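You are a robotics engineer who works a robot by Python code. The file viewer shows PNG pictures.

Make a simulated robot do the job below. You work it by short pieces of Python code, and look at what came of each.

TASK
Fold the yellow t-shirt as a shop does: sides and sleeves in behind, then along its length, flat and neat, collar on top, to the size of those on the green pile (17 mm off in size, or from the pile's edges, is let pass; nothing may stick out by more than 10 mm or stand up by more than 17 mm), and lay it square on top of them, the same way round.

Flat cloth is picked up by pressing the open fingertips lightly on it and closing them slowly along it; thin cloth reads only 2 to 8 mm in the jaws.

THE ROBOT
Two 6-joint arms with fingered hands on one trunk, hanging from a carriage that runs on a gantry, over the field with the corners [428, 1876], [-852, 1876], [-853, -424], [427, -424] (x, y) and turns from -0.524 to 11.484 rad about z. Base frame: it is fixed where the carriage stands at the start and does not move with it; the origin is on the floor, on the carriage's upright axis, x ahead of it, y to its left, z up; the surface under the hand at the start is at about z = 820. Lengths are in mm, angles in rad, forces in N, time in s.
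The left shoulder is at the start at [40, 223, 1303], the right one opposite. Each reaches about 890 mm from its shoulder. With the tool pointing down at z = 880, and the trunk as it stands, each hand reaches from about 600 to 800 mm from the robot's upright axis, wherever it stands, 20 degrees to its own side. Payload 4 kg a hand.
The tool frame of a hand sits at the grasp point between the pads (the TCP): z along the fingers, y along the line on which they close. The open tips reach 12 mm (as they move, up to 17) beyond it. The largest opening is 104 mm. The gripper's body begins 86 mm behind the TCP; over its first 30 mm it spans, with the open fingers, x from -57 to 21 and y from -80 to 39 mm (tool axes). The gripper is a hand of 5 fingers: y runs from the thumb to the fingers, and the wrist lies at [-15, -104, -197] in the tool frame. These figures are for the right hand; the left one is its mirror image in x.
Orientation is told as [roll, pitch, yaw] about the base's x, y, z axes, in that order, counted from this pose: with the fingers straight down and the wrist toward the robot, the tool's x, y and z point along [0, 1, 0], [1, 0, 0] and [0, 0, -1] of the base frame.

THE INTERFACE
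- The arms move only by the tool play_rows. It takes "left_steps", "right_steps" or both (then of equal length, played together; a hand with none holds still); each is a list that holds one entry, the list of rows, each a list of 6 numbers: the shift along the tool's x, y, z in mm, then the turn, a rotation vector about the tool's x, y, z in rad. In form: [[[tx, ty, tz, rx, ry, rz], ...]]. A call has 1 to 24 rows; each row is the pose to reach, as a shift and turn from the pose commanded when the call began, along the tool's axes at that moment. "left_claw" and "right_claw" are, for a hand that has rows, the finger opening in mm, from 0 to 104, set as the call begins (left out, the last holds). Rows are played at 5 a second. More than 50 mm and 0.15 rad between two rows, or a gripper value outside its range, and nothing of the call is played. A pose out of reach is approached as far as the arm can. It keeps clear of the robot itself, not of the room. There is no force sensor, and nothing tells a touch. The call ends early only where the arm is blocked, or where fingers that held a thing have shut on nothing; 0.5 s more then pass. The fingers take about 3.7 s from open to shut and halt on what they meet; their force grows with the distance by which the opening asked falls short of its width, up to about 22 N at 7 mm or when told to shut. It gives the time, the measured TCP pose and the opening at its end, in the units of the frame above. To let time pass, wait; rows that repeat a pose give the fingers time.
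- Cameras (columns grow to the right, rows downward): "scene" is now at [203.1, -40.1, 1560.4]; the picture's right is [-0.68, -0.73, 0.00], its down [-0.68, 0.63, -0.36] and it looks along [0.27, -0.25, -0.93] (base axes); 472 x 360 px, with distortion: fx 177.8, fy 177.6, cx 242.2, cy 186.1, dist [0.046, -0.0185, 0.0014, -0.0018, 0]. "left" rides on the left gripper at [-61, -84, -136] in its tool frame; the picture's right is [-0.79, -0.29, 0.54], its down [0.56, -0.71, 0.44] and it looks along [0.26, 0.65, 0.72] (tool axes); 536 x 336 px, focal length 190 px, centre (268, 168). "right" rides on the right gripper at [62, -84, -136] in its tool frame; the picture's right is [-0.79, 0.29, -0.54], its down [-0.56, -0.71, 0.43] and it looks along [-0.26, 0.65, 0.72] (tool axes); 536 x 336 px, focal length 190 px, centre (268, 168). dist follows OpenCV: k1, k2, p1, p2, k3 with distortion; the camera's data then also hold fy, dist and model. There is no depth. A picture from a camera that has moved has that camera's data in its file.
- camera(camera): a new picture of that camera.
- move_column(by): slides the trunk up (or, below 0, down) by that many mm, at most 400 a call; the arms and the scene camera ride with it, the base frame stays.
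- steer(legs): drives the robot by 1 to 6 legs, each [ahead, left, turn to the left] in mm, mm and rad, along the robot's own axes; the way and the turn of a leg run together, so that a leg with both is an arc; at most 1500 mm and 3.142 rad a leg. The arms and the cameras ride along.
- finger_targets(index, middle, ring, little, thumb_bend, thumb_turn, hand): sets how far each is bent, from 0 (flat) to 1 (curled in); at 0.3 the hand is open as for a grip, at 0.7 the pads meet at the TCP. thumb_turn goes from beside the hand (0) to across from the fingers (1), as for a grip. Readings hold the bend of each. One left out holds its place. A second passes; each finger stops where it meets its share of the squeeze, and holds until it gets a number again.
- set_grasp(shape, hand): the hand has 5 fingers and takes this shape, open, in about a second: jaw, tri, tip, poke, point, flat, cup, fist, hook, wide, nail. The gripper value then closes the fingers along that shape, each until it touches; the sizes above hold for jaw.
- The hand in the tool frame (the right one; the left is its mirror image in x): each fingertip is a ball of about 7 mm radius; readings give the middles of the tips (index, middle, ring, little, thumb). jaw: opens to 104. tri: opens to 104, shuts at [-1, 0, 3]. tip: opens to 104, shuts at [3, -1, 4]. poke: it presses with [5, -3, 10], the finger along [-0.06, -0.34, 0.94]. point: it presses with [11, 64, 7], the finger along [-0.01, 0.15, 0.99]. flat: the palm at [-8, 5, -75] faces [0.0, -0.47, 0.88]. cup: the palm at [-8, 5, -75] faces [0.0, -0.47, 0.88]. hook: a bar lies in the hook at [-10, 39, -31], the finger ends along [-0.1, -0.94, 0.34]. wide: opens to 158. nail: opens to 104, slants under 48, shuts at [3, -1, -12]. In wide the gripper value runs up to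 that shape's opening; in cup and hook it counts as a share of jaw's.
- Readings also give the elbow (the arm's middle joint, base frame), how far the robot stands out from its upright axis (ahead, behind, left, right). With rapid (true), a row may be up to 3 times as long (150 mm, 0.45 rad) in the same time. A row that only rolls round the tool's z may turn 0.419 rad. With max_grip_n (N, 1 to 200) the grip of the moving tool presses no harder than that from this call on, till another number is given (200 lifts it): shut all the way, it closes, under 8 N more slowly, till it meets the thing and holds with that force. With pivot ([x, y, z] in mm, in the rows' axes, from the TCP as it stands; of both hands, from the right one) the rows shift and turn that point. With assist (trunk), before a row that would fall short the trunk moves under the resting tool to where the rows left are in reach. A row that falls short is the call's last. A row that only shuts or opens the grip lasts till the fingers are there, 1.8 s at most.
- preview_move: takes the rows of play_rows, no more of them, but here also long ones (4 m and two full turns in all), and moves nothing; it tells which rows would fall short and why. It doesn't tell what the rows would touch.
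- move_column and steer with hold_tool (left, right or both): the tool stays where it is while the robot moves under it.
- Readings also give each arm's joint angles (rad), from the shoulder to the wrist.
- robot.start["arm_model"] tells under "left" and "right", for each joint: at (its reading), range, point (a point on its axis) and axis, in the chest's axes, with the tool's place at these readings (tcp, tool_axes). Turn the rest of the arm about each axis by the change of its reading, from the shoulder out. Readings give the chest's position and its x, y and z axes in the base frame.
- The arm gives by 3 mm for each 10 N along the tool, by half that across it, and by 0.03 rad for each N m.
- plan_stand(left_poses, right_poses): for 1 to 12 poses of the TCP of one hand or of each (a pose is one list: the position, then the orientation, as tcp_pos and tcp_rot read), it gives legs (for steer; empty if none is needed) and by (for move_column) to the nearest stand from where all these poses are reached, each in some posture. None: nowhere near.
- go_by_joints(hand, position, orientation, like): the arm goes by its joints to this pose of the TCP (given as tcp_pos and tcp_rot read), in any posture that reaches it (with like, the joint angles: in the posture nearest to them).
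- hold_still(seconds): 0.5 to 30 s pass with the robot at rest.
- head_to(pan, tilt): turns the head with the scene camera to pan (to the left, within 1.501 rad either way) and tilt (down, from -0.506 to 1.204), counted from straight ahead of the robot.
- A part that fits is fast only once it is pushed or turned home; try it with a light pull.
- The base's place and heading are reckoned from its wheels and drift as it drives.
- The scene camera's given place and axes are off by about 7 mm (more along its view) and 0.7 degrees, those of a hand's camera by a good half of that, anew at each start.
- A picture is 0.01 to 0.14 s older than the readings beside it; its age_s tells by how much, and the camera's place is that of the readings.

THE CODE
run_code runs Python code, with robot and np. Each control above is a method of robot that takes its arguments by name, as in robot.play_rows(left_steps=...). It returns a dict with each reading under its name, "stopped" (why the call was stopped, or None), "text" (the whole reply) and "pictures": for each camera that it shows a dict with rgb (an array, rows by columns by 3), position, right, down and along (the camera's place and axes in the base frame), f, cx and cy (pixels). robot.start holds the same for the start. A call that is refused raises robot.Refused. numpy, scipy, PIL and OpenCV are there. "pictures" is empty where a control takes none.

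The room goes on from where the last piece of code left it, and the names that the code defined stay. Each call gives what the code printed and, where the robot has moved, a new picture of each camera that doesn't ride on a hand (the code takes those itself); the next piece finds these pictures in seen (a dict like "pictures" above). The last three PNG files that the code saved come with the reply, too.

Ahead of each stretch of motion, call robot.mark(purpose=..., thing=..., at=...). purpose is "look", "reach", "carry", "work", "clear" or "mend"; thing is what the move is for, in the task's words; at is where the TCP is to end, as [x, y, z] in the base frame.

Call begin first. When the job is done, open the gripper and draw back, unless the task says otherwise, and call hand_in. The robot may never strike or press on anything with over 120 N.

Request:
begin()

```text
The code runs in /workdir/runs/start0.
t: 0.0
left_tcp_pos: [592.5, 424.9, 1051.2]
left_tcp_rot: [0.0, 0.0, 0.002]
left_width: 103.7
left_shape: jaw
left_bend: [0.3, 0.3, 0.3, 0.3, 0.3, 0.98]
left_fingertips: [[-10.9, 58.0, 2.7], [9.3, 59.2, 3.9], [31.2, 59.1, 0.3], [55.0, 54.8, -18.0], [0.0, -59.2, 2.5]]
left_joint angles: [0.583, 0.487, 0.0, 1.712, 0.487, -1.634, 0.068]
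left_elbow: [233.0, 384.0, 1065.0]
right_tcp_pos: [486.1, -388.7, 1051.4]
right_tcp_rot: [0.0, 0.0, 0.0]
right_width: 103.7
right_shape: jaw
right_bend: [0.3, 0.3, 0.3, 0.3, 0.3, 0.98]
right_fingertips: [[11.4, 57.6, 3.2], [-9.5, 59.0, 4.0], [-31.3, 59.1, -0.3], [-55.1, 54.9, -17.9], [0.5, -58.9, 1.7]]
right_joint angles: [0.232, 0.716, 0.0, 2.199, 0.648, -1.653, 0.398]
right_elbow: [129.0, -449.0, 1057.0]
trunk travel left (down, up): [-636.0, 164.0]
robot x, y, heading: [0.4, 1.0, 0.002]
stands out: [670.0, 90.0, 490.0, 530.0]
chest position: [0.0, 0.0, 1302.8]
chest axes: [[1.0, 0.0, 0.0], [0.0, 1.0, 0.0], [0.0, 0.0, 1.0]]
head pan, tilt: [-0.749, 1.199]
at 0 s; pictures: scene
```

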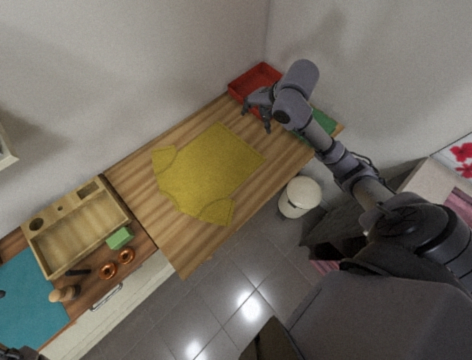

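```python
from PIL import Image
import cv2, json
print(robot.start.keys())
for k,v in robot.start.items():
    if k not in('pictures','text'): print(k,v)
def save(p,name,s=3):
    im=Image.fromarray(np.asarray(p['rgb']).astype(np.uint8)); im=im.resize((im.width*s,im.height*s),Image.LANCZOS); im.save(name)
P={}
for c in ['scene','left','right']:
    r=robot.camera(camera=c); p=r['pictures'][c]; P[c]=p
    print(c,{k:v for k,v in p.items() if k!='rgb'})
    save(p,c+'0.png')
```

```text
dict_keys(['stopped', 'text', 't', 'left_tcp_pos', 'left_tcp_rot', 'left_width', 'left_shape', 'left_bend', 'left_fingertips', 'left_joint angles', 'left_elbow', 'right_tcp_pos', 'right_tcp_rot', 'right_width', 'right_shape', 'right_bend', 'right_fingertips', 'right_joint angles', 'right_elbow', 'trunk travel left (down, up)', 'robot x, y, heading', 'stands out', 'chest position', 'chest axes', 'head pan, tilt', 'pictures', 'arm_model'])
stopped None
t 0.0
left_tcp_pos [592.5, 424.9, 1051.2]
left_tcp_rot [0.0, 0.0, 0.002]
left_width 103.7
left_shape jaw
left_bend [0.3, 0.3, 0.3, 0.3, 0.3, 0.98]
left_fingertips [[-10.9, 58.0, 2.7], [9.3, 59.2, 3.9], [31.2, 59.1, 0.3], [55.0, 54.8, -18.0], [0.0, -59.2, 2.5]]
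left_joint angles [0.583, 0.487, 0.0, 1.712, 0.487, -1.634, 0.068]
left_elbow [233.0, 384.0, 1065.0]
right_tcp_pos [486.1, -388.7, 1051.4]
right_tcp_rot [0.0, 0.0, 0.0]
right_width 103.7
right_shape jaw
right_bend [0.3, 0.3, 0.3, 0.3, 0.3, 0.98]
right_fingertips [[11.4, 57.6, 3.2], [-9.5, 59.0, 4.0], [-31.3, 59.1, -0.3], [-55.1, 54.9, -17.9], [0.5, -58.9, 1.7]]
right_joint angles [0.232, 0.716, 0.0, 2.199, 0.648, -1.653, 0.398]
right_elbow [129.0, -449.0, 1057.0]
trunk travel left (down, up) [-636.0, 164.0]
robot x, y, heading [0.4, 1.0, 0.002]
stands out [670.0, 90.0, 490.0, 530.0]
chest position [0.0, 0.0, 1302.8]
chest axes [[1.0, 0.0, 0.0], [0.0, 1.0, 0.0], [0.0, 0.0, 1.0]]
head pan, tilt [-0.749, 1.199]
arm_model {'left': {'at': [0.58224, 0.48642, 0.0, 1.71287, 0.48625, -1.63345, 0.06789], 'range': [[-1.15192, 2.96706], [-0.40143, 2.56563], [0.0, 0.0], [0.03491, 2.51327], [-2.86234, 2.86234], [-2.00713, 2.00713], [-3.00197, 3.00197]], 'point': [[40.0, 152.4, 0.0], [40.0, 223.0, 0.0], [90.2, 271.3, -76.2], [232.6, 383.9, -237.4], [325.6, 391.3, -193.1], [488.1, 439.9, -54.3], [521.2, 439.9, -98.2]], 'axis': [[0.0, -1.0, 0.0], [0.8353, 0.0, 0.5499], [0.0, 0.0, 0.0], [0.2571, -0.884, -0.3905], [-0.758, 0.0662, -0.6489], [-0.0528, -0.9978, -0.0401], [-0.6013, -0.0003, 0.799]], 'slides': [False, False, False, False, False, False, False], 'tcp': [592.5, 424.9, -251.6], 'tool_axes': [[-0.0014, 1.0, -0.0007], [1.0, 0.0014, -0.0006], [-0.0006, -0.0007, -1.0]]}, 'right': {'at': [0.233, 0.71593, 0.0, 2.19877, 0.64699, -1.65335, 0.39724], 'range': [[-1.15192, 2.96706], [-0.40143, 2.56563], [0.0, 0.0], [0.03491, 2.51327], [-2.86234, 2.86234], [-2.00713, 2.00713], [-3.00197, 3.00197]], 'point': [[40.0, -152.3, 0.0], [40.0, -223.0, 0.0], [58.0, -290.7, -75.8], [129.4, -448.8, -245.6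], [218.7, -426.8, -198.4], [381.8, -403.5, -54.0], [414.9, -403.6, -97.9]], 'axis': [[0.0, -1.0, 0.0], [-0.973, 0.0, -0.2308], [0.0, 0.0, 0.0], [-0.1515, -0.7545, 0.6386], [0.685, 0.3856, 0.6181], [0.3087, -0.9221, 0.2332], [0.6011, -0.0008, -0.7991]], 'slides': [False, False, False, False, False, False, False], 'tcp': [486.1, -388.7, -251.3], 'tool_axes': [[0.0005, 1.0, -0.0007], [1.0, -0.0005, -0.0008], [-0.0008, -0.0007, -1.0]]}}
scene {'position': array([ 203.1,  -40.1, 1560.4]), 'right': array([-0.6805, -0.7327,  0.    ]), 'down': array([-0.6829,  0.6342, -0.3627]), 'along': array([ 0.2657, -0.2468, -0.9319]), 'f': 177.8, 'cx': 242.2, 'cy': 186.1, 'fy': 177.6, 'dist': array([ 0.046 , -0.0185,  0.0014, -0.0018,  0.    ]), 'model': 'radial', 'age_s': 0.097}
left {'position': array([ 509.1,  363.6, 1185.9]), 'right': array([-0.2859, -0.7899, -0.5425]), 'down': array([-0.707,  0.556, -0.437]), 'along': array([ 0.6468,  0.2586, -0.7175]), 'f': 190.2, 'cx': 268.0, 'cy': 168.0, 'age_s': 0.101}
right {'position': array([ 402.4, -327.6, 1187. ]), 'right': array([ 0.2888, -0.7883,  0.5432]), 'down': array([-0.7053, -0.5589, -0.4362]), 'along': array([ 0.6475, -0.2571, -0.7174]), 'f': 190.2, 'cx': 268.0, 'cy': 168.0, 'age_s': 0.084}
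at 0 s; pictures: scene0.png, left0.png, right0.png
```

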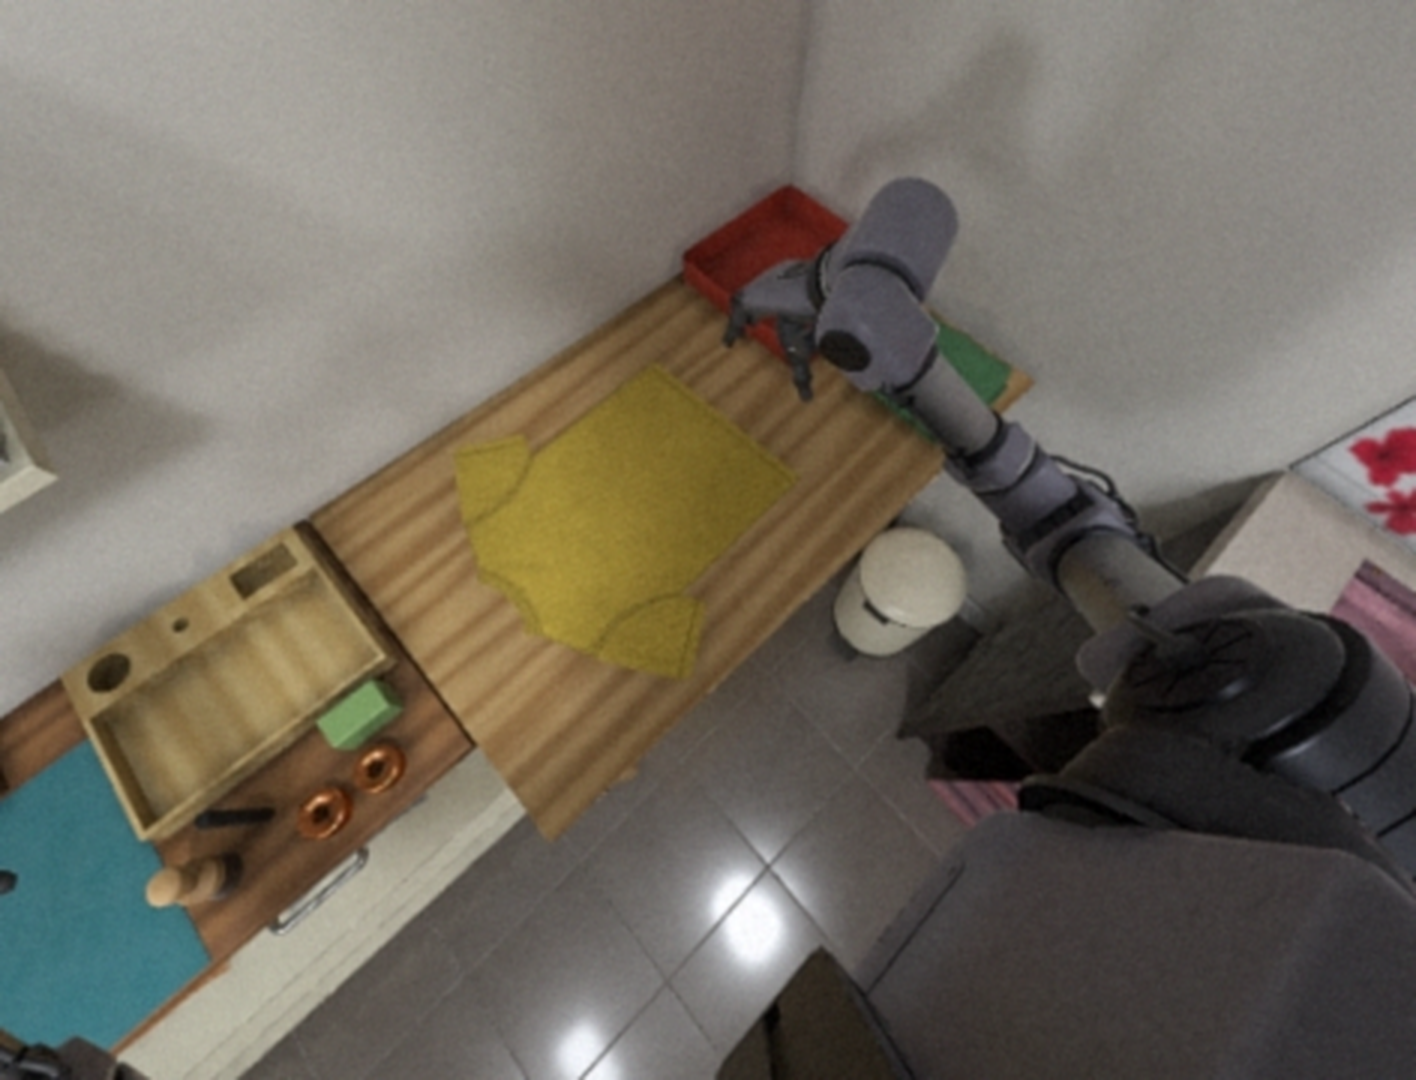

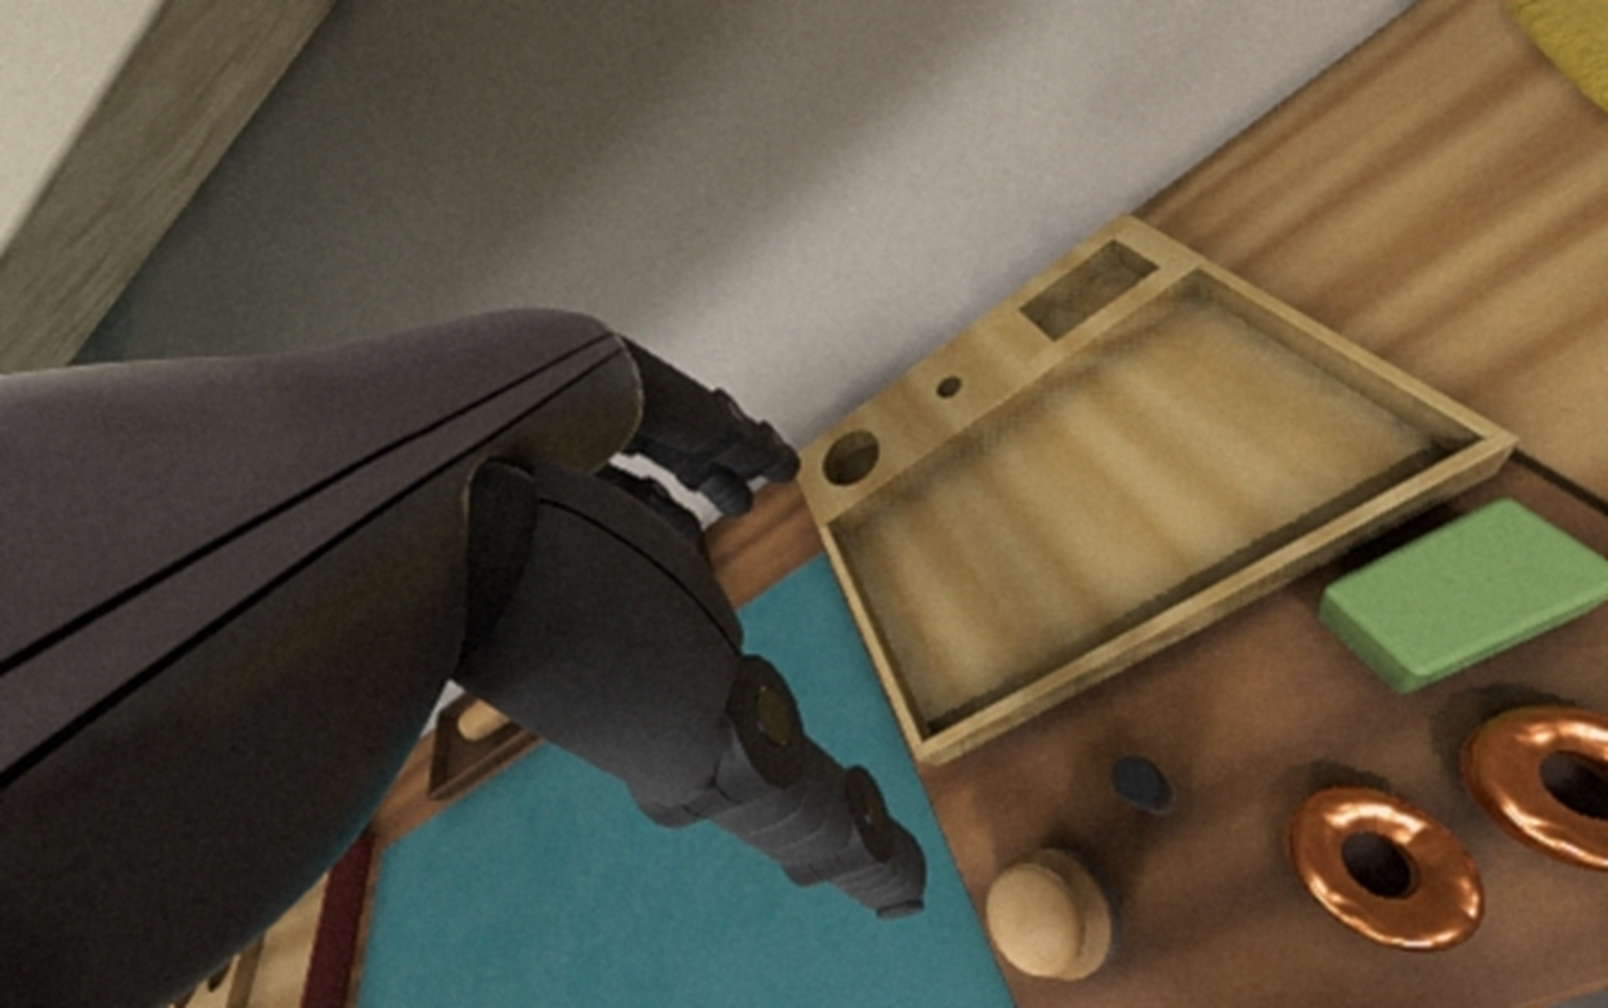

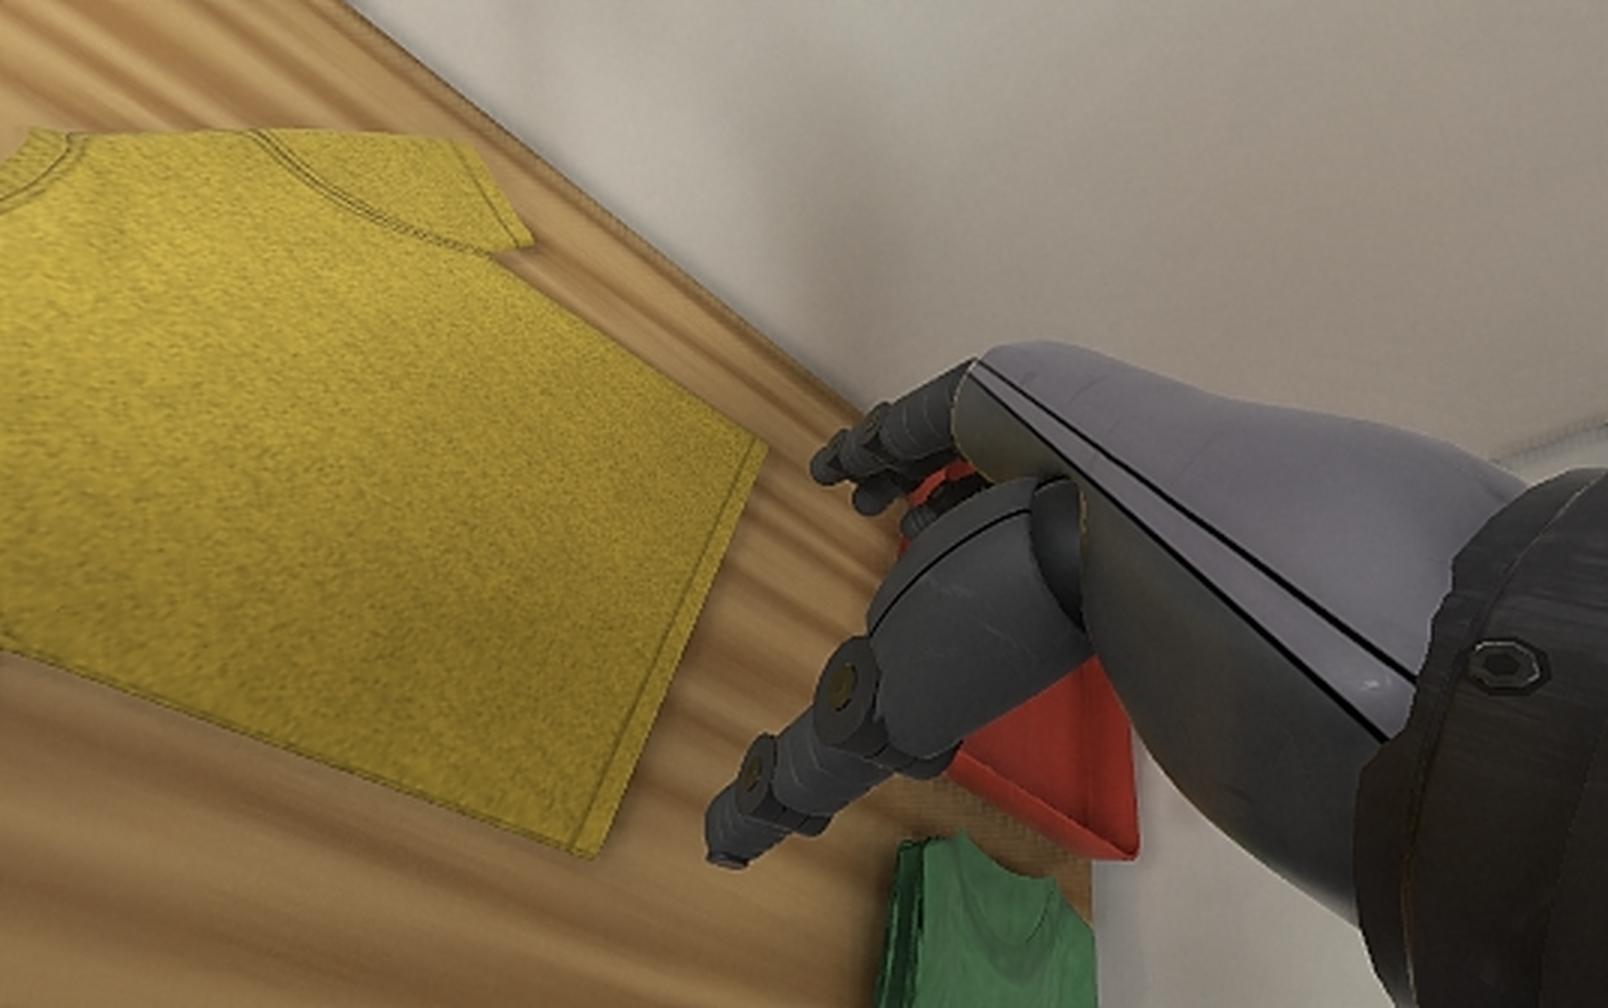

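```python
from PIL import ImageDraw
def project(p,X):
    X=np.asarray(X,float); d=X-np.asarray(p['position'])
    x=d@np.asarray(p['right']); y=d@np.asarray(p['down']); z=d@np.asarray(p['along'])
    z=np.where(z<1e-3,1e-3,z)
    x=x/z;y=y/z
    if 'dist' in p and p['dist'] is not None:
        k1,k2,p1,p2,k3=p['dist']; r2=np.minimum(x*x+y*y,4.0)
        k=1+k1*r2+k2*r2*r2+k3*r2**3
        x,y=x*k+2*p1*x*y+p2*(r2+2*x*x), y*k+p1*(r2+2*y*y)+2*p2*x*y
    return np.stack([p['cx']+p['f']*x,p['cy']+p.get('fy',p['f'])*y],-1)
def ray(p,u,v):
    K=np.array([[p['f'],0,p['cx']],[0,p.get('fy',p['f']),p['cy']],[0,0,1]],float)
    D=np.asarray(p['dist'],float) if 'dist' in p else np.zeros(5)
    x,y=cv2.undistortPoints(np.array([[[u,v]]],float),K,D)[0,0]
    d=x*np.asarray(p['right'])+y*np.asarray(p['down'])+np.asarray(p['along'])
    return d/np.linalg.norm(d)
def hit(p,u,v,z=820):
    d=ray(p,u,v); o=np.asarray(p['position']); return o+d*(z-o[2])/d[2]
def ortho(p,z=820,xr=(150,900),yr=(-900,250),s=1.0,grid=50,name=None):
    # picture: up=+x, left=+y
    xs=np.arange(xr[1],xr[0],-1/s); ys=np.arange(yr[1],yr[0],-1/s)
    Y,X=np.meshgrid(ys,xs); W=np.stack([X,Y,np.full_like(X,z)],-1)
    uv=project(p,W).astype(np.float32)
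    im=cv2.remap(np.asarray(p['rgb']).astype(np.uint8),uv[...,0],uv[...,1],cv2.INTER_CUBIC)
    raw=im.copy()
    if grid:
        ov=im.copy()
        for x in range(int(np.ceil(xr[0]/grid))*grid,int(xr[1]),grid):
            r=int(round((xr[1]-x)*s)); cv2.line(ov,(0,r),(im.shape[1],r),(255,255,255),1)
        for y in range(int(np.ceil(yr[0]/grid))*grid,int(yr[1]),grid):
            c=int(round((yr[1]-y)*s)); cv2.line(ov,(c,0),(c,im.shape[0]),(255,255,255),1)
        im=cv2.addWeighted(ov,0.25,im,0.75,0)
        for x in range(int(np.ceil(xr[0]/grid))*grid,int(xr[1]),grid):
            r=int(round((xr[1]-x)*s)); cv2.putText(im,str(x),(2,r-2),0,0.4,(0,255,255),1)
        for y in range(int(np.ceil(yr[0]/grid))*grid,int(yr[1]),grid):
            c=int(round((yr[1]-y)*s)); cv2.putText(im,str(y),(c+1,12),0,0.4,(0,255,255),1)
    if name: Image.fromarray(im).save(name)
    return raw
ortho(P['scene'],s=1.2,name='o_s.png');ortho(P['right'],s=1.2,name='o_r.png');ortho(P['left'],s=1.2,name='o_l.png')
```

```text
at 0 s; pictures: o_s.png, o_r.png, o_l.png
```

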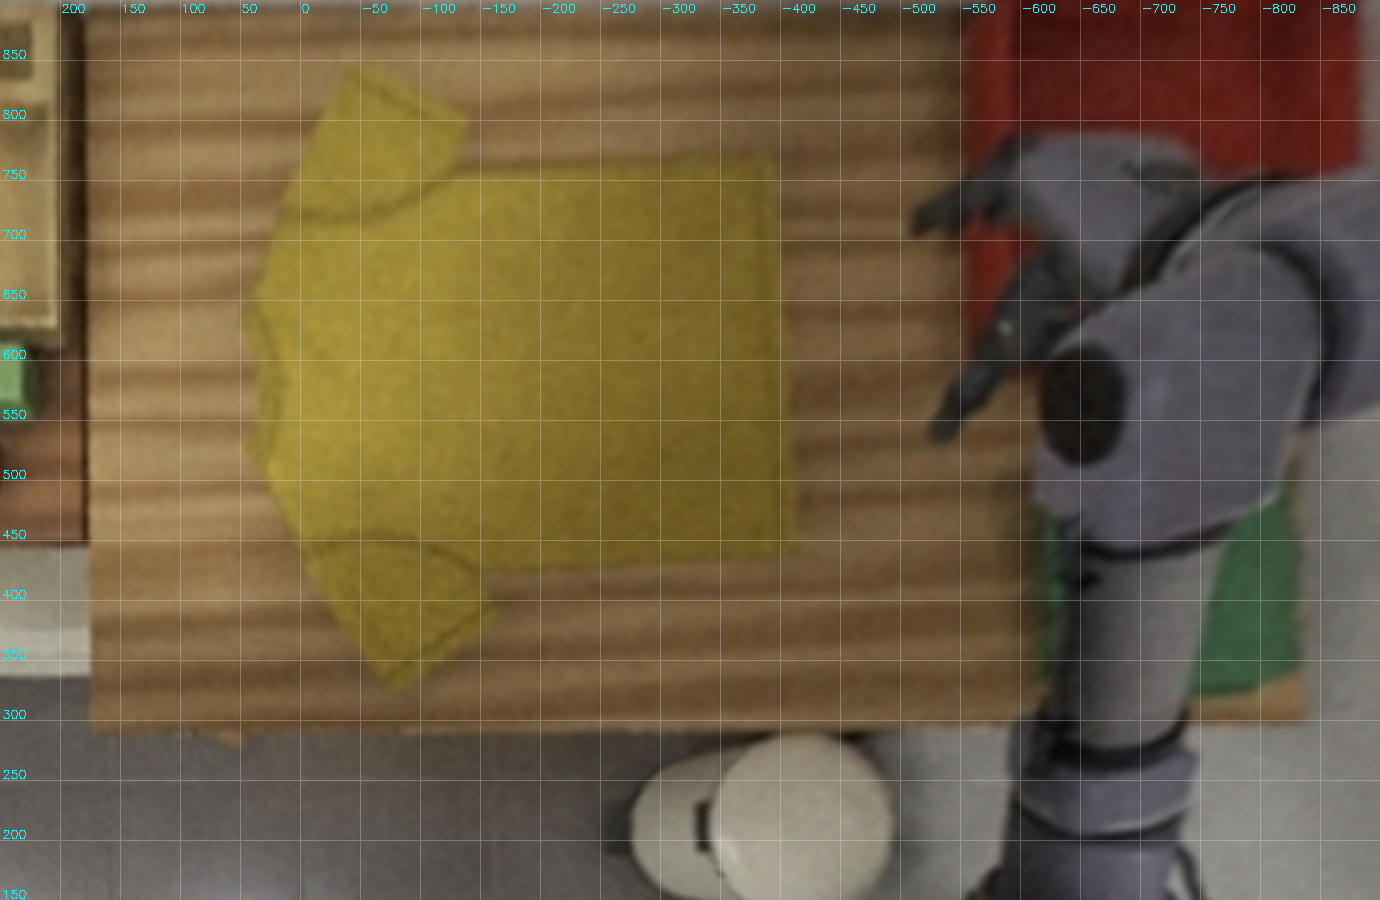

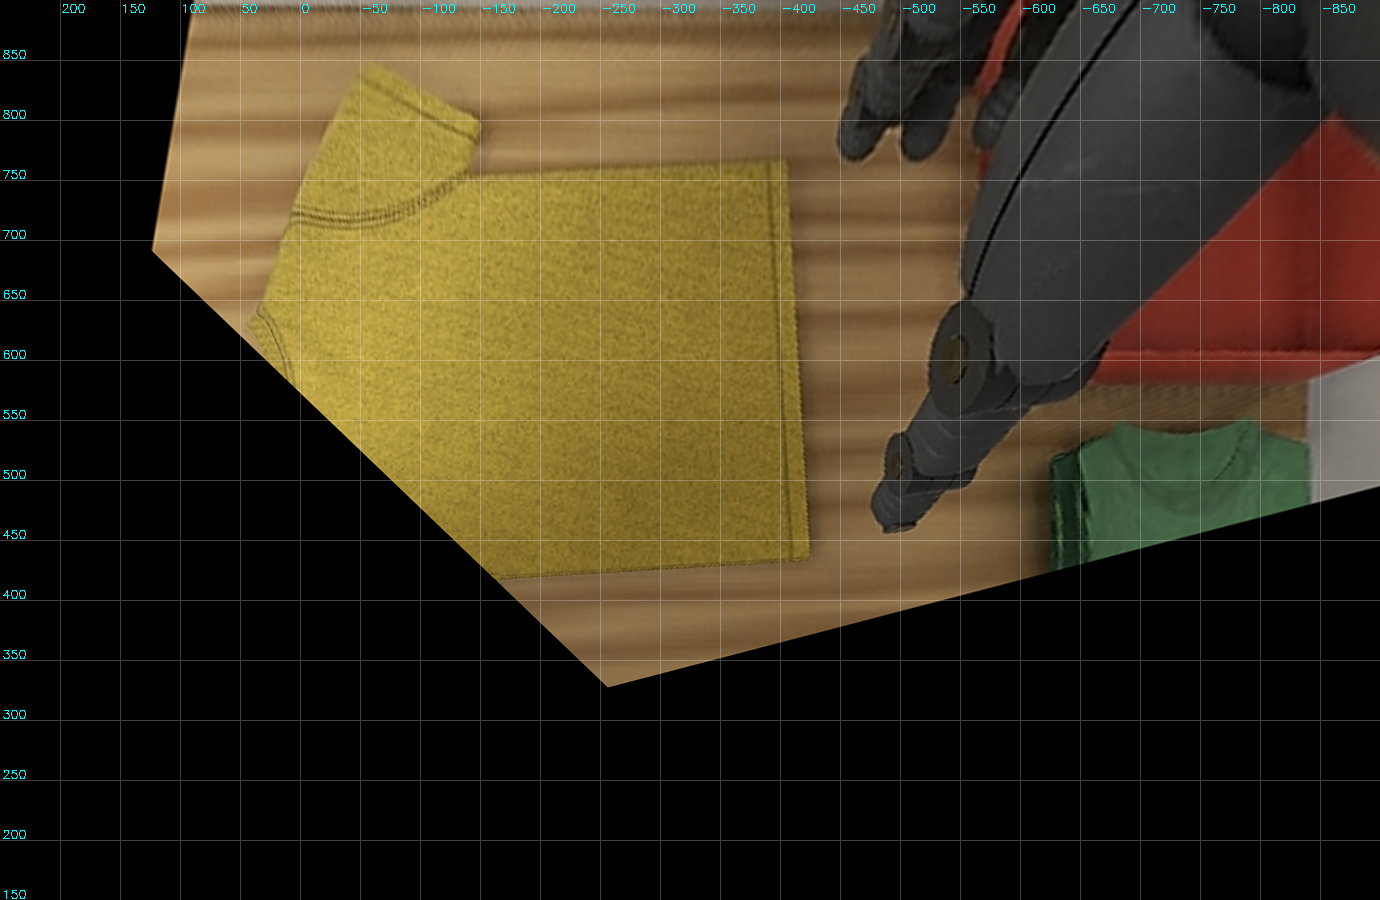

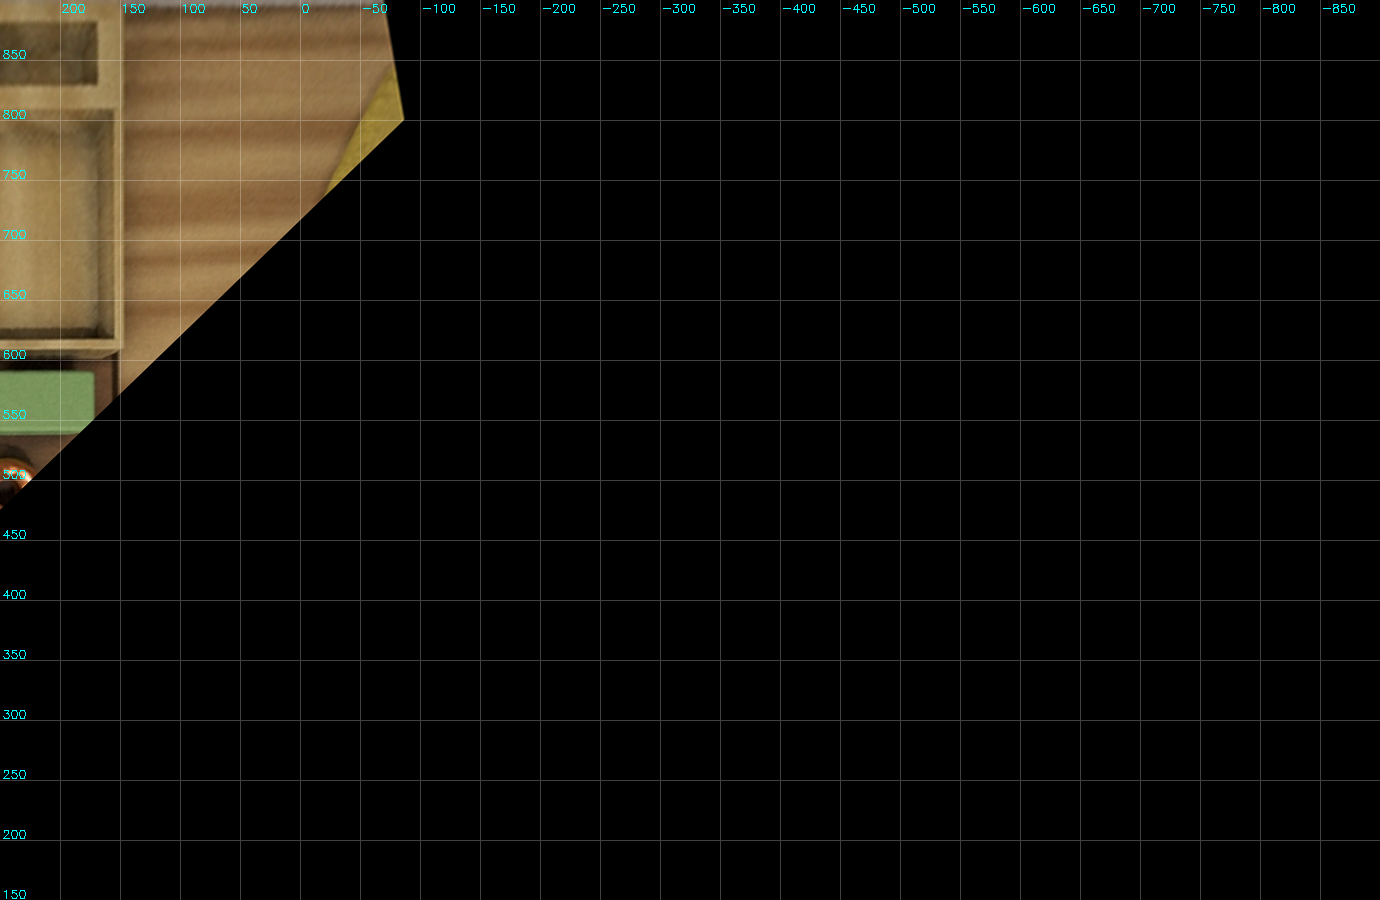

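```python
from scipy.spatial.transform import Rotation as Rot
from scipy.optimize import least_squares
AM=robot.start['arm_model']
R0=np.array([[0,1,0],[1,0,0],[0,0,-1]],float).T
def rpy2R(rpy): return Rot.from_euler('xyz',rpy).as_matrix()@R0
def R2rpy(R): return Rot.from_matrix(R@R0.T).as_euler('xyz')
def fk(side,q,full=False):
    m=AM[side]; R=np.eye(3); t=np.zeros(3); pts=[]
    for i in range(7):
        a=np.array(m['axis'][i],float); p=np.array(m['point'][i],float)
        pts.append(R@p+t)
        if np.linalg.norm(a)<0.5: continue
        Ri=Rot.from_rotvec(a/np.linalg.norm(a)*(q[i]-m['at'][i])).as_matrix()
        t=t+R@(p-Ri@p); R=R@Ri
    T=R@np.array(m['tcp'])+t; RT=R@np.array(m['tool_axes']).T
    return (T,RT,pts) if full else (T,RT)
IDX=[0,1,3,4,5,6]
def ik(side,pos,R,base=(0,0,0),cz=1302.8,q0=None):
    m=AM[side]; rg=np.array(m['range'])[IDX]
    Rb=Rot.from_euler('z',base[2]).as_matrix()
    pc=Rb.T@(np.asarray(pos,float)-np.array([base[0],base[1],cz])); Rc=Rb.T@R
    q=np.array(m['at'] if q0 is None else q0,float)
    def f(x):
        qq=q.copy(); qq[IDX]=x; T,RT=fk(side,qq)
        return np.r_[T-pc,200*Rot.from_matrix(RT@Rc.T).as_rotvec()]
    s=least_squares(f,np.clip(q[IDX],rg[:,0]+1e-3,rg[:,1]-1e-3),bounds=(rg[:,0],rg[:,1]),max_nfev=60)
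    q[IDX]=s.x
    marg=np.min(np.minimum(s.x-rg[:,0],rg[:,1]-s.x))
    return q,np.linalg.norm(s.fun),marg
def tri(obs):
    A=np.zeros((3,3));b=np.zeros(3)
    for p,u,v in obs:
        d=ray(p,u,v);M=np.eye(3)-np.outer(d,d);A+=M;b+=M@np.asarray(p['position'])
    X=np.linalg.solve(A,b)
    return X,[np.round(project(p,X)-[u,v],1) for p,u,v in obs]
c=lambda u,v:((u+.5)/3-.5,(v+.5)/3-.5)
print(tri([(P['scene'],*c(657,362)),(P['right'],*c(768,445))]))
print(tri([(P['scene'],*c(797,481)),(P['right'],*c(597,857))]))
print(tri([(P['scene'],*c(523,435)),(P['right'],*c(535,243))]))
print(tri([(P['scene'],*c(453,449)),(P['right'],*c(468,140))]))
print(tri([(P['scene'],*c(478,575)),(P['right'],*c(32,127))]))
for cz in (1303,1400,1460):
    print('cz',cz)
    for x in (350,400,450,500,550,600,650,700,750,800,850):
        q,e,m=ik('right',[x,-200,835],rpy2R([0,0,0]),cz=cz)
        print(x,np.round(q,2),round(e,1),round(m,2))
```

```text
(array([ 780.02133234, -405.8132262 ,  804.41190455]), [array([-0. , -0.5]), array([-0.8,  0.3])])
(array([ 443.52198182, -429.47365643,  784.7427151 ]), [array([ 1.4, -0. ]), array([-1., -4.])])
(array([ 812.95872073, -143.48102786,  804.45277855]), [array([-0.1, -0.3]), array([-0.4,  0.3])])
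(array([864.22506025, -44.8055638 , 807.39617862]), [array([-0.1, -0.3]), array([-0.5,  0.3])])
(array([636.42881358,  46.33382775, 821.11660569]), [array([0.9, 1. ]), array([ 2.8, -2.3])])
cz 1303
350 [-0.36 -0.39  0.    2.22 -0.22 -1.19 -0.25] 0.0 0.02
400 [-0.21 -0.33  0.    2.09 -0.23 -1.22 -0.17] 0.0 0.07
450 [-0.06 -0.28  0.    1.96 -0.22 -1.23 -0.11] 0.0 0.12
500 [ 0.07 -0.24  0.    1.8  -0.21 -1.22 -0.06] 0.0 0.17
550 [ 0.21 -0.2   0.    1.63 -0.19 -1.19 -0.01] 0.0 0.2
600 [ 0.36 -0.17  0.    1.43 -0.18 -1.14  0.03] 0.0 0.23
650 [ 0.51 -0.14  0.    1.18 -0.17 -1.05  0.06] 0.0 0.26
700 [ 0.7  -0.12  0.    0.86 -0.16 -0.92  0.1 ] 0.0 0.28
750 [ 1.06 -0.11  0.    0.15 -0.18 -0.56  0.2 ] 4.8 0.12
800 [ 1.06 -0.1   0.    0.15 -0.22 -0.47  0.23] 43.5 0.11
850 [ 1.07 -0.1   0.    0.14 -0.25 -0.39  0.26] 83.7 0.11
cz 1400
350 [-0.38 -0.26  0.    1.92 -0.18 -0.88 -0.11] 0.0 0.14
400 [-0.24 -0.24  0.    1.8  -0.19 -0.92 -0.07] 0.0 0.17
450 [-0.1  -0.21  0.    1.67 -0.19 -0.93 -0.03] 0.0 0.19
500 [ 0.05 -0.18  0.    1.52 -0.19 -0.92  0.01] 0.0 0.22
550 [ 0.2  -0.16  0.    1.33 -0.18 -0.89  0.05] 0.0 0.24
600 [ 0.36 -0.14  0.    1.1  -0.18 -0.82  0.09] 0.0 0.26
650 [ 0.56 -0.12  0.    0.78 -0.19 -0.7   0.13] 0.0 0.28
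700 [ 0.89 -0.1   0.    0.14 -0.27 -0.38  0.28] 8.1 0.1
750 [ 0.91 -0.1   0.    0.14 -0.3  -0.32  0.31] 45.9 0.1
800 [ 0.93 -0.1   0.    0.14 -0.32 -0.28  0.33] 84.9 0.1
850 [ 0.94 -0.09  0.    0.14 -0.32 -0.25  0.33] 125.0 0.1
cz 1460
350 [-0.35 -0.21  0.    1.69 -0.18 -0.69 -0.04] 0.0 0.19
400 [-0.21 -0.19  0.    1.58 -0.19 -0.72 -0.  ] 0.0 0.21
450 [-0.07 -0.17  0.    1.44 -0.19 -0.73  0.03] 0.0 0.23
500 [ 0.08 -0.15  0.    1.28 -0.2  -0.72  0.07] 0.0 0.25
550 [ 0.24 -0.14  0.    1.07 -0.2  -0.67  0.11] 0.0 0.27
600 [ 0.43 -0.12  0.    0.78 -0.22 -0.57  0.16] 0.0 0.28
650 [ 0.77 -0.1   0.    0.13 -0.39 -0.26  0.39] 5.1 0.09
700 [ 0.8  -0.1   0.    0.13 -0.4  -0.23  0.4 ] 41.2 0.09
750 [ 0.83 -0.09  0.    0.13 -0.39 -0.21  0.39] 78.5 0.1
800 [ 0.85 -0.09  0.    0.14 -0.35 -0.2   0.35] 116.8 0.1
850 [ 0.88 -0.09  0.    0.15 -0.28 -0.19  0.28] 156.1 0.12
at 0 s; pictures: none, as the robot has not moved
```

```python
ps=P['scene']
print('floor-wall',hit(ps,*c(945,590),0),hit(ps,*c(985,620),0))
print('corner rays',[np.round(hit(ps,*c(797,185),z)) for z in (810,850,880)])
for uv in [(797,185),(803,100),(812,10)]:
    d=ray(ps,*c(*uv)); print(uv,d, d[1]/d[0])
print('table back edge',hit(ps,*c(320,515),810),hit(ps,*c(680,280),810))
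print('table front',hit(ps,*c(553,841),810),hit(ps,*c(1033,380),810))
for bx in (-40,0,40,80):
    print('base',bx)
    for side,pos,rpy in [('left',[345,-85,820],[0,0,-0.15]),('left',[490,-80,960],[0,0.2,-0.1]),('left',[640,-70,835],[0,0.4,0]),('right',[455,-405,820],[0,0,0.8]),('right',[560,-400,835],[0,0.4,0.5])]:
        q,e,m=ik(side,pos,rpy2R(rpy),base=(bx,-230,0)); T,RT,pts=fk(side,q,True)
        print(side,pos,np.round(q,2),round(e,1),round(m,2),'elbow',np.round(pts[3]+[bx,-230,1303]))
print(rpy2R([0,0.4,0])[:,2])
```

```text
floor-wall [ 122.52005113 -871.77334762    0.        ] [ -16.77808187 -884.25632718    0.        ]
corner rays [array([ 920., -900.,  810.]), array([ 882., -854.,  850.]), array([ 853., -820.,  880.])]
(797, 185) [ 0.53202172 -0.63801334 -0.55667933] -1.1992242331600051
(803, 100) [ 0.56794119 -0.6723015  -0.47481944] -1.1837519586353116
(812, 10) [ 0.59340981 -0.70044471 -0.39653753] -1.1803726493162088
table back edge [893.20552438 166.17544846 810.        ] [ 889.47710907 -556.59527883  810.        ]
table front [289.93286766 172.79580163 810.        ] [ 302.89887602 -846.97287415  810.        ]
base -40
left [345, -85, 820] [-0.24 -0.4   0.    2.08 -0.12 -1.21 -0.37] 14.8 0.0 elbow [ -47. -141.  988.]
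left [490, -80, 960] [ 0.43 -0.37  0.    1.76 -0.33 -1.74 -0.15] 0.0 0.03 elbow [ 162. -132. 1024.]
left [640, -70, 835] [ 1.1  -0.17  0.    0.16 -0.13 -1.    0.2 ] 7.9 0.12 elbow [ 317.  -64. 1177.]
right [455, -405, 820] [ 0.16 -0.06  0.    1.76  0.39 -1.45 -0.76] 0.0 0.34 elbow [  83. -432.  968.]
right [560, -400, 835] [ 0.67 -0.17  0.    1.01 -0.04 -1.46 -0.41] 0.0 0.23 elbow [ 235. -393. 1057.]
base 0
left [345, -85, 820] [-0.36 -0.4   0.    2.18 -0.06 -1.2  -0.42] 21.5 0.0 elbow [ -43. -141.  996.]
left [490, -80, 960] [ 0.35 -0.4   0.    1.9  -0.35 -1.8  -0.21] 5.7 0.0 elbow [ 176. -141. 1015.]
left [640, -70, 835] [ 0.82 -0.19  0.    0.72 -0.16 -1.3   0.14] 0.0 0.22 elbow [ 307.  -70. 1094.]
right [455, -405, 820] [ 0.04 -0.07  0.    1.89  0.39 -1.47 -0.76] 0.0 0.33 elbow [  85. -429.  961.]
right [560, -400, 835] [ 0.53 -0.2   0.    1.24 -0.07 -1.56 -0.43] 0.0 0.2 elbow [ 238. -385. 1028.]
base 40
left [345, -85, 820] [-0.49 -0.4   0.    2.27  0.01 -1.17 -0.47] 26.8 0.0 elbow [ -41. -141. 1009.]
left [490, -80, 960] [ 0.27 -0.4   0.    2.04 -0.31 -1.86 -0.24] 16.6 0.0 elbow [ 193. -141. 1006.]
left [640, -70, 835] [ 0.64 -0.21  0.    1.03 -0.19 -1.44  0.11] 0.0 0.19 elbow [ 306.  -79. 1052.]
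right [455, -405, 820] [-0.07 -0.08  0.    2.02  0.38 -1.49 -0.77] 0.0 0.32 elbow [  86. -426.  959.]
right [560, -400, 835] [ 0.41 -0.22  0.    1.44 -0.1  -1.63 -0.45] 0.0 0.18 elbow [ 242. -376. 1008.]
base 80
left [345, -85, 820] [-0.62 -0.4   0.    2.34  0.08 -1.13 -0.52] 30.8 0.0 elbow [ -40. -141. 1028.]
left [490, -80, 960] [ 0.19 -0.4   0.    2.17 -0.28 -1.93 -0.27] 26.3 0.0 elbow [ 208. -141.  997.]
left [640, -70, 835] [ 0.51 -0.24  0.    1.25 -0.23 -1.52  0.07] 0.0 0.16 elbow [ 309.  -88. 1025.]
right [455, -405, 820] [-0.18 -0.09  0.    2.13  0.38 -1.49 -0.78] 0.0 0.31 elbow [  87. -422.  961.]
right [560, -400, 835] [ 0.3  -0.26  0.    1.6  -0.14 -1.68 -0.48] 0.0 0.14 elbow [ 246. -366.  994.]
[-0.38941834  0.         -0.92106099]
at 0 s; pictures: none, as the robot has not moved
```

```python
LOG=[]
def show(r,keys=('t','stopped','left_tcp_pos','left_tcp_rot','left_width','right_tcp_pos','right_tcp_rot','right_width','robot x, y, heading','chest position')):
    print({k:r.get(k) for k in keys})
def snap(tag,cams=('scene','left','right'),s=3,sv=True):
    global ST
    out={}
    for cn in cams:
        r=robot.camera(camera=cn); p=dict(r['pictures'][cn]); p['cam']=cn; p['tag']=tag; p['rd']={k:v for k,v in r.items() if k not in('pictures','text')}
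        out[cn]=p; LOG.append(p); ST=r
        if sv: save(p,f'{tag}_{cn}.png',s)
    return out
for cn in P: 
    P[cn]=dict(P[cn]); P[cn]['cam']=cn; P[cn]['tag']='s0'; P[cn]['rd']={k:v for k,v in robot.start.items() if k not in('pictures','text','arm_model')}; LOG.append(P[cn])
robot.mark(purpose='reach',thing='yellow t-shirt',at=[496,-649,1051])
r=robot.steer(legs=[[10,-260,0]]); show(r); print(r['text'])
S1=snap('s1')
```

```text
{'t': 2.1, 'stopped': None, 'left_tcp_pos': [602.7, 162.6, 1051.1], 'left_tcp_rot': [-0.002, 0.0, 0.002], 'left_width': 103.7, 'right_tcp_pos': [496.2, -650.9, 1051.4], 'right_tcp_rot': [0.0, 0.002, 0.0], 'right_width': 103.7, 'robot x, y, heading': [9.6, -262.2, -0.002], 'chest position': [10.1, -262.2, 1302.8]}
t: 2.1
left_tcp_pos: [602.7, 162.6, 1051.1]
left_tcp_rot: [-0.002, 0.0, 0.002]
left_width: 103.7
left_shape: jaw
left_bend: [0.3, 0.3, 0.3, 0.3, 0.3, 0.98]
left_fingertips: [[-10.9, 58.0, 2.7], [9.3, 59.2, 3.9], [31.2, 59.1, 0.3], [55.0, 54.8, -18.0], [0.0, -59.2, 2.5]]
left_joint angles: [0.583, 0.487, 0.0, 1.712, 0.487, -1.634, 0.068]
left_elbow: [243.0, 122.0, 1065.0]
right_tcp_pos: [496.2, -650.9, 1051.4]
right_tcp_rot: [0.0, 0.002, 0.0]
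right_width: 103.7
right_shape: jaw
right_bend: [0.3, 0.3, 0.3, 0.3, 0.3, 0.98]
right_fingertips: [[11.4, 57.6, 3.2], [-9.5, 59.0, 4.0], [-31.3, 59.1, -0.3], [-55.1, 54.9, -17.9], [0.5, -58.9, 1.7]]
right_joint angles: [0.232, 0.716, 0.0, 2.199, 0.648, -1.653, 0.398]
right_elbow: [139.0, -711.0, 1057.0]
trunk travel left (down, up): [-636.0, 164.0]
robot x, y, heading: [9.6, -262.2, -0.002]
stands out: [670.0, 90.0, 490.0, 530.0]
chest position: [10.1, -262.2, 1302.8]
chest axes: [[1.0, -0.0001, 0.0], [0.0001, 1.0, -0.0001], [0.0, 0.0001, 1.0]]
head pan, tilt: [-0.749, 1.199]
at 2 s; pictures: scene, s1_scene.png, s1_left.png, s1_right.png
```

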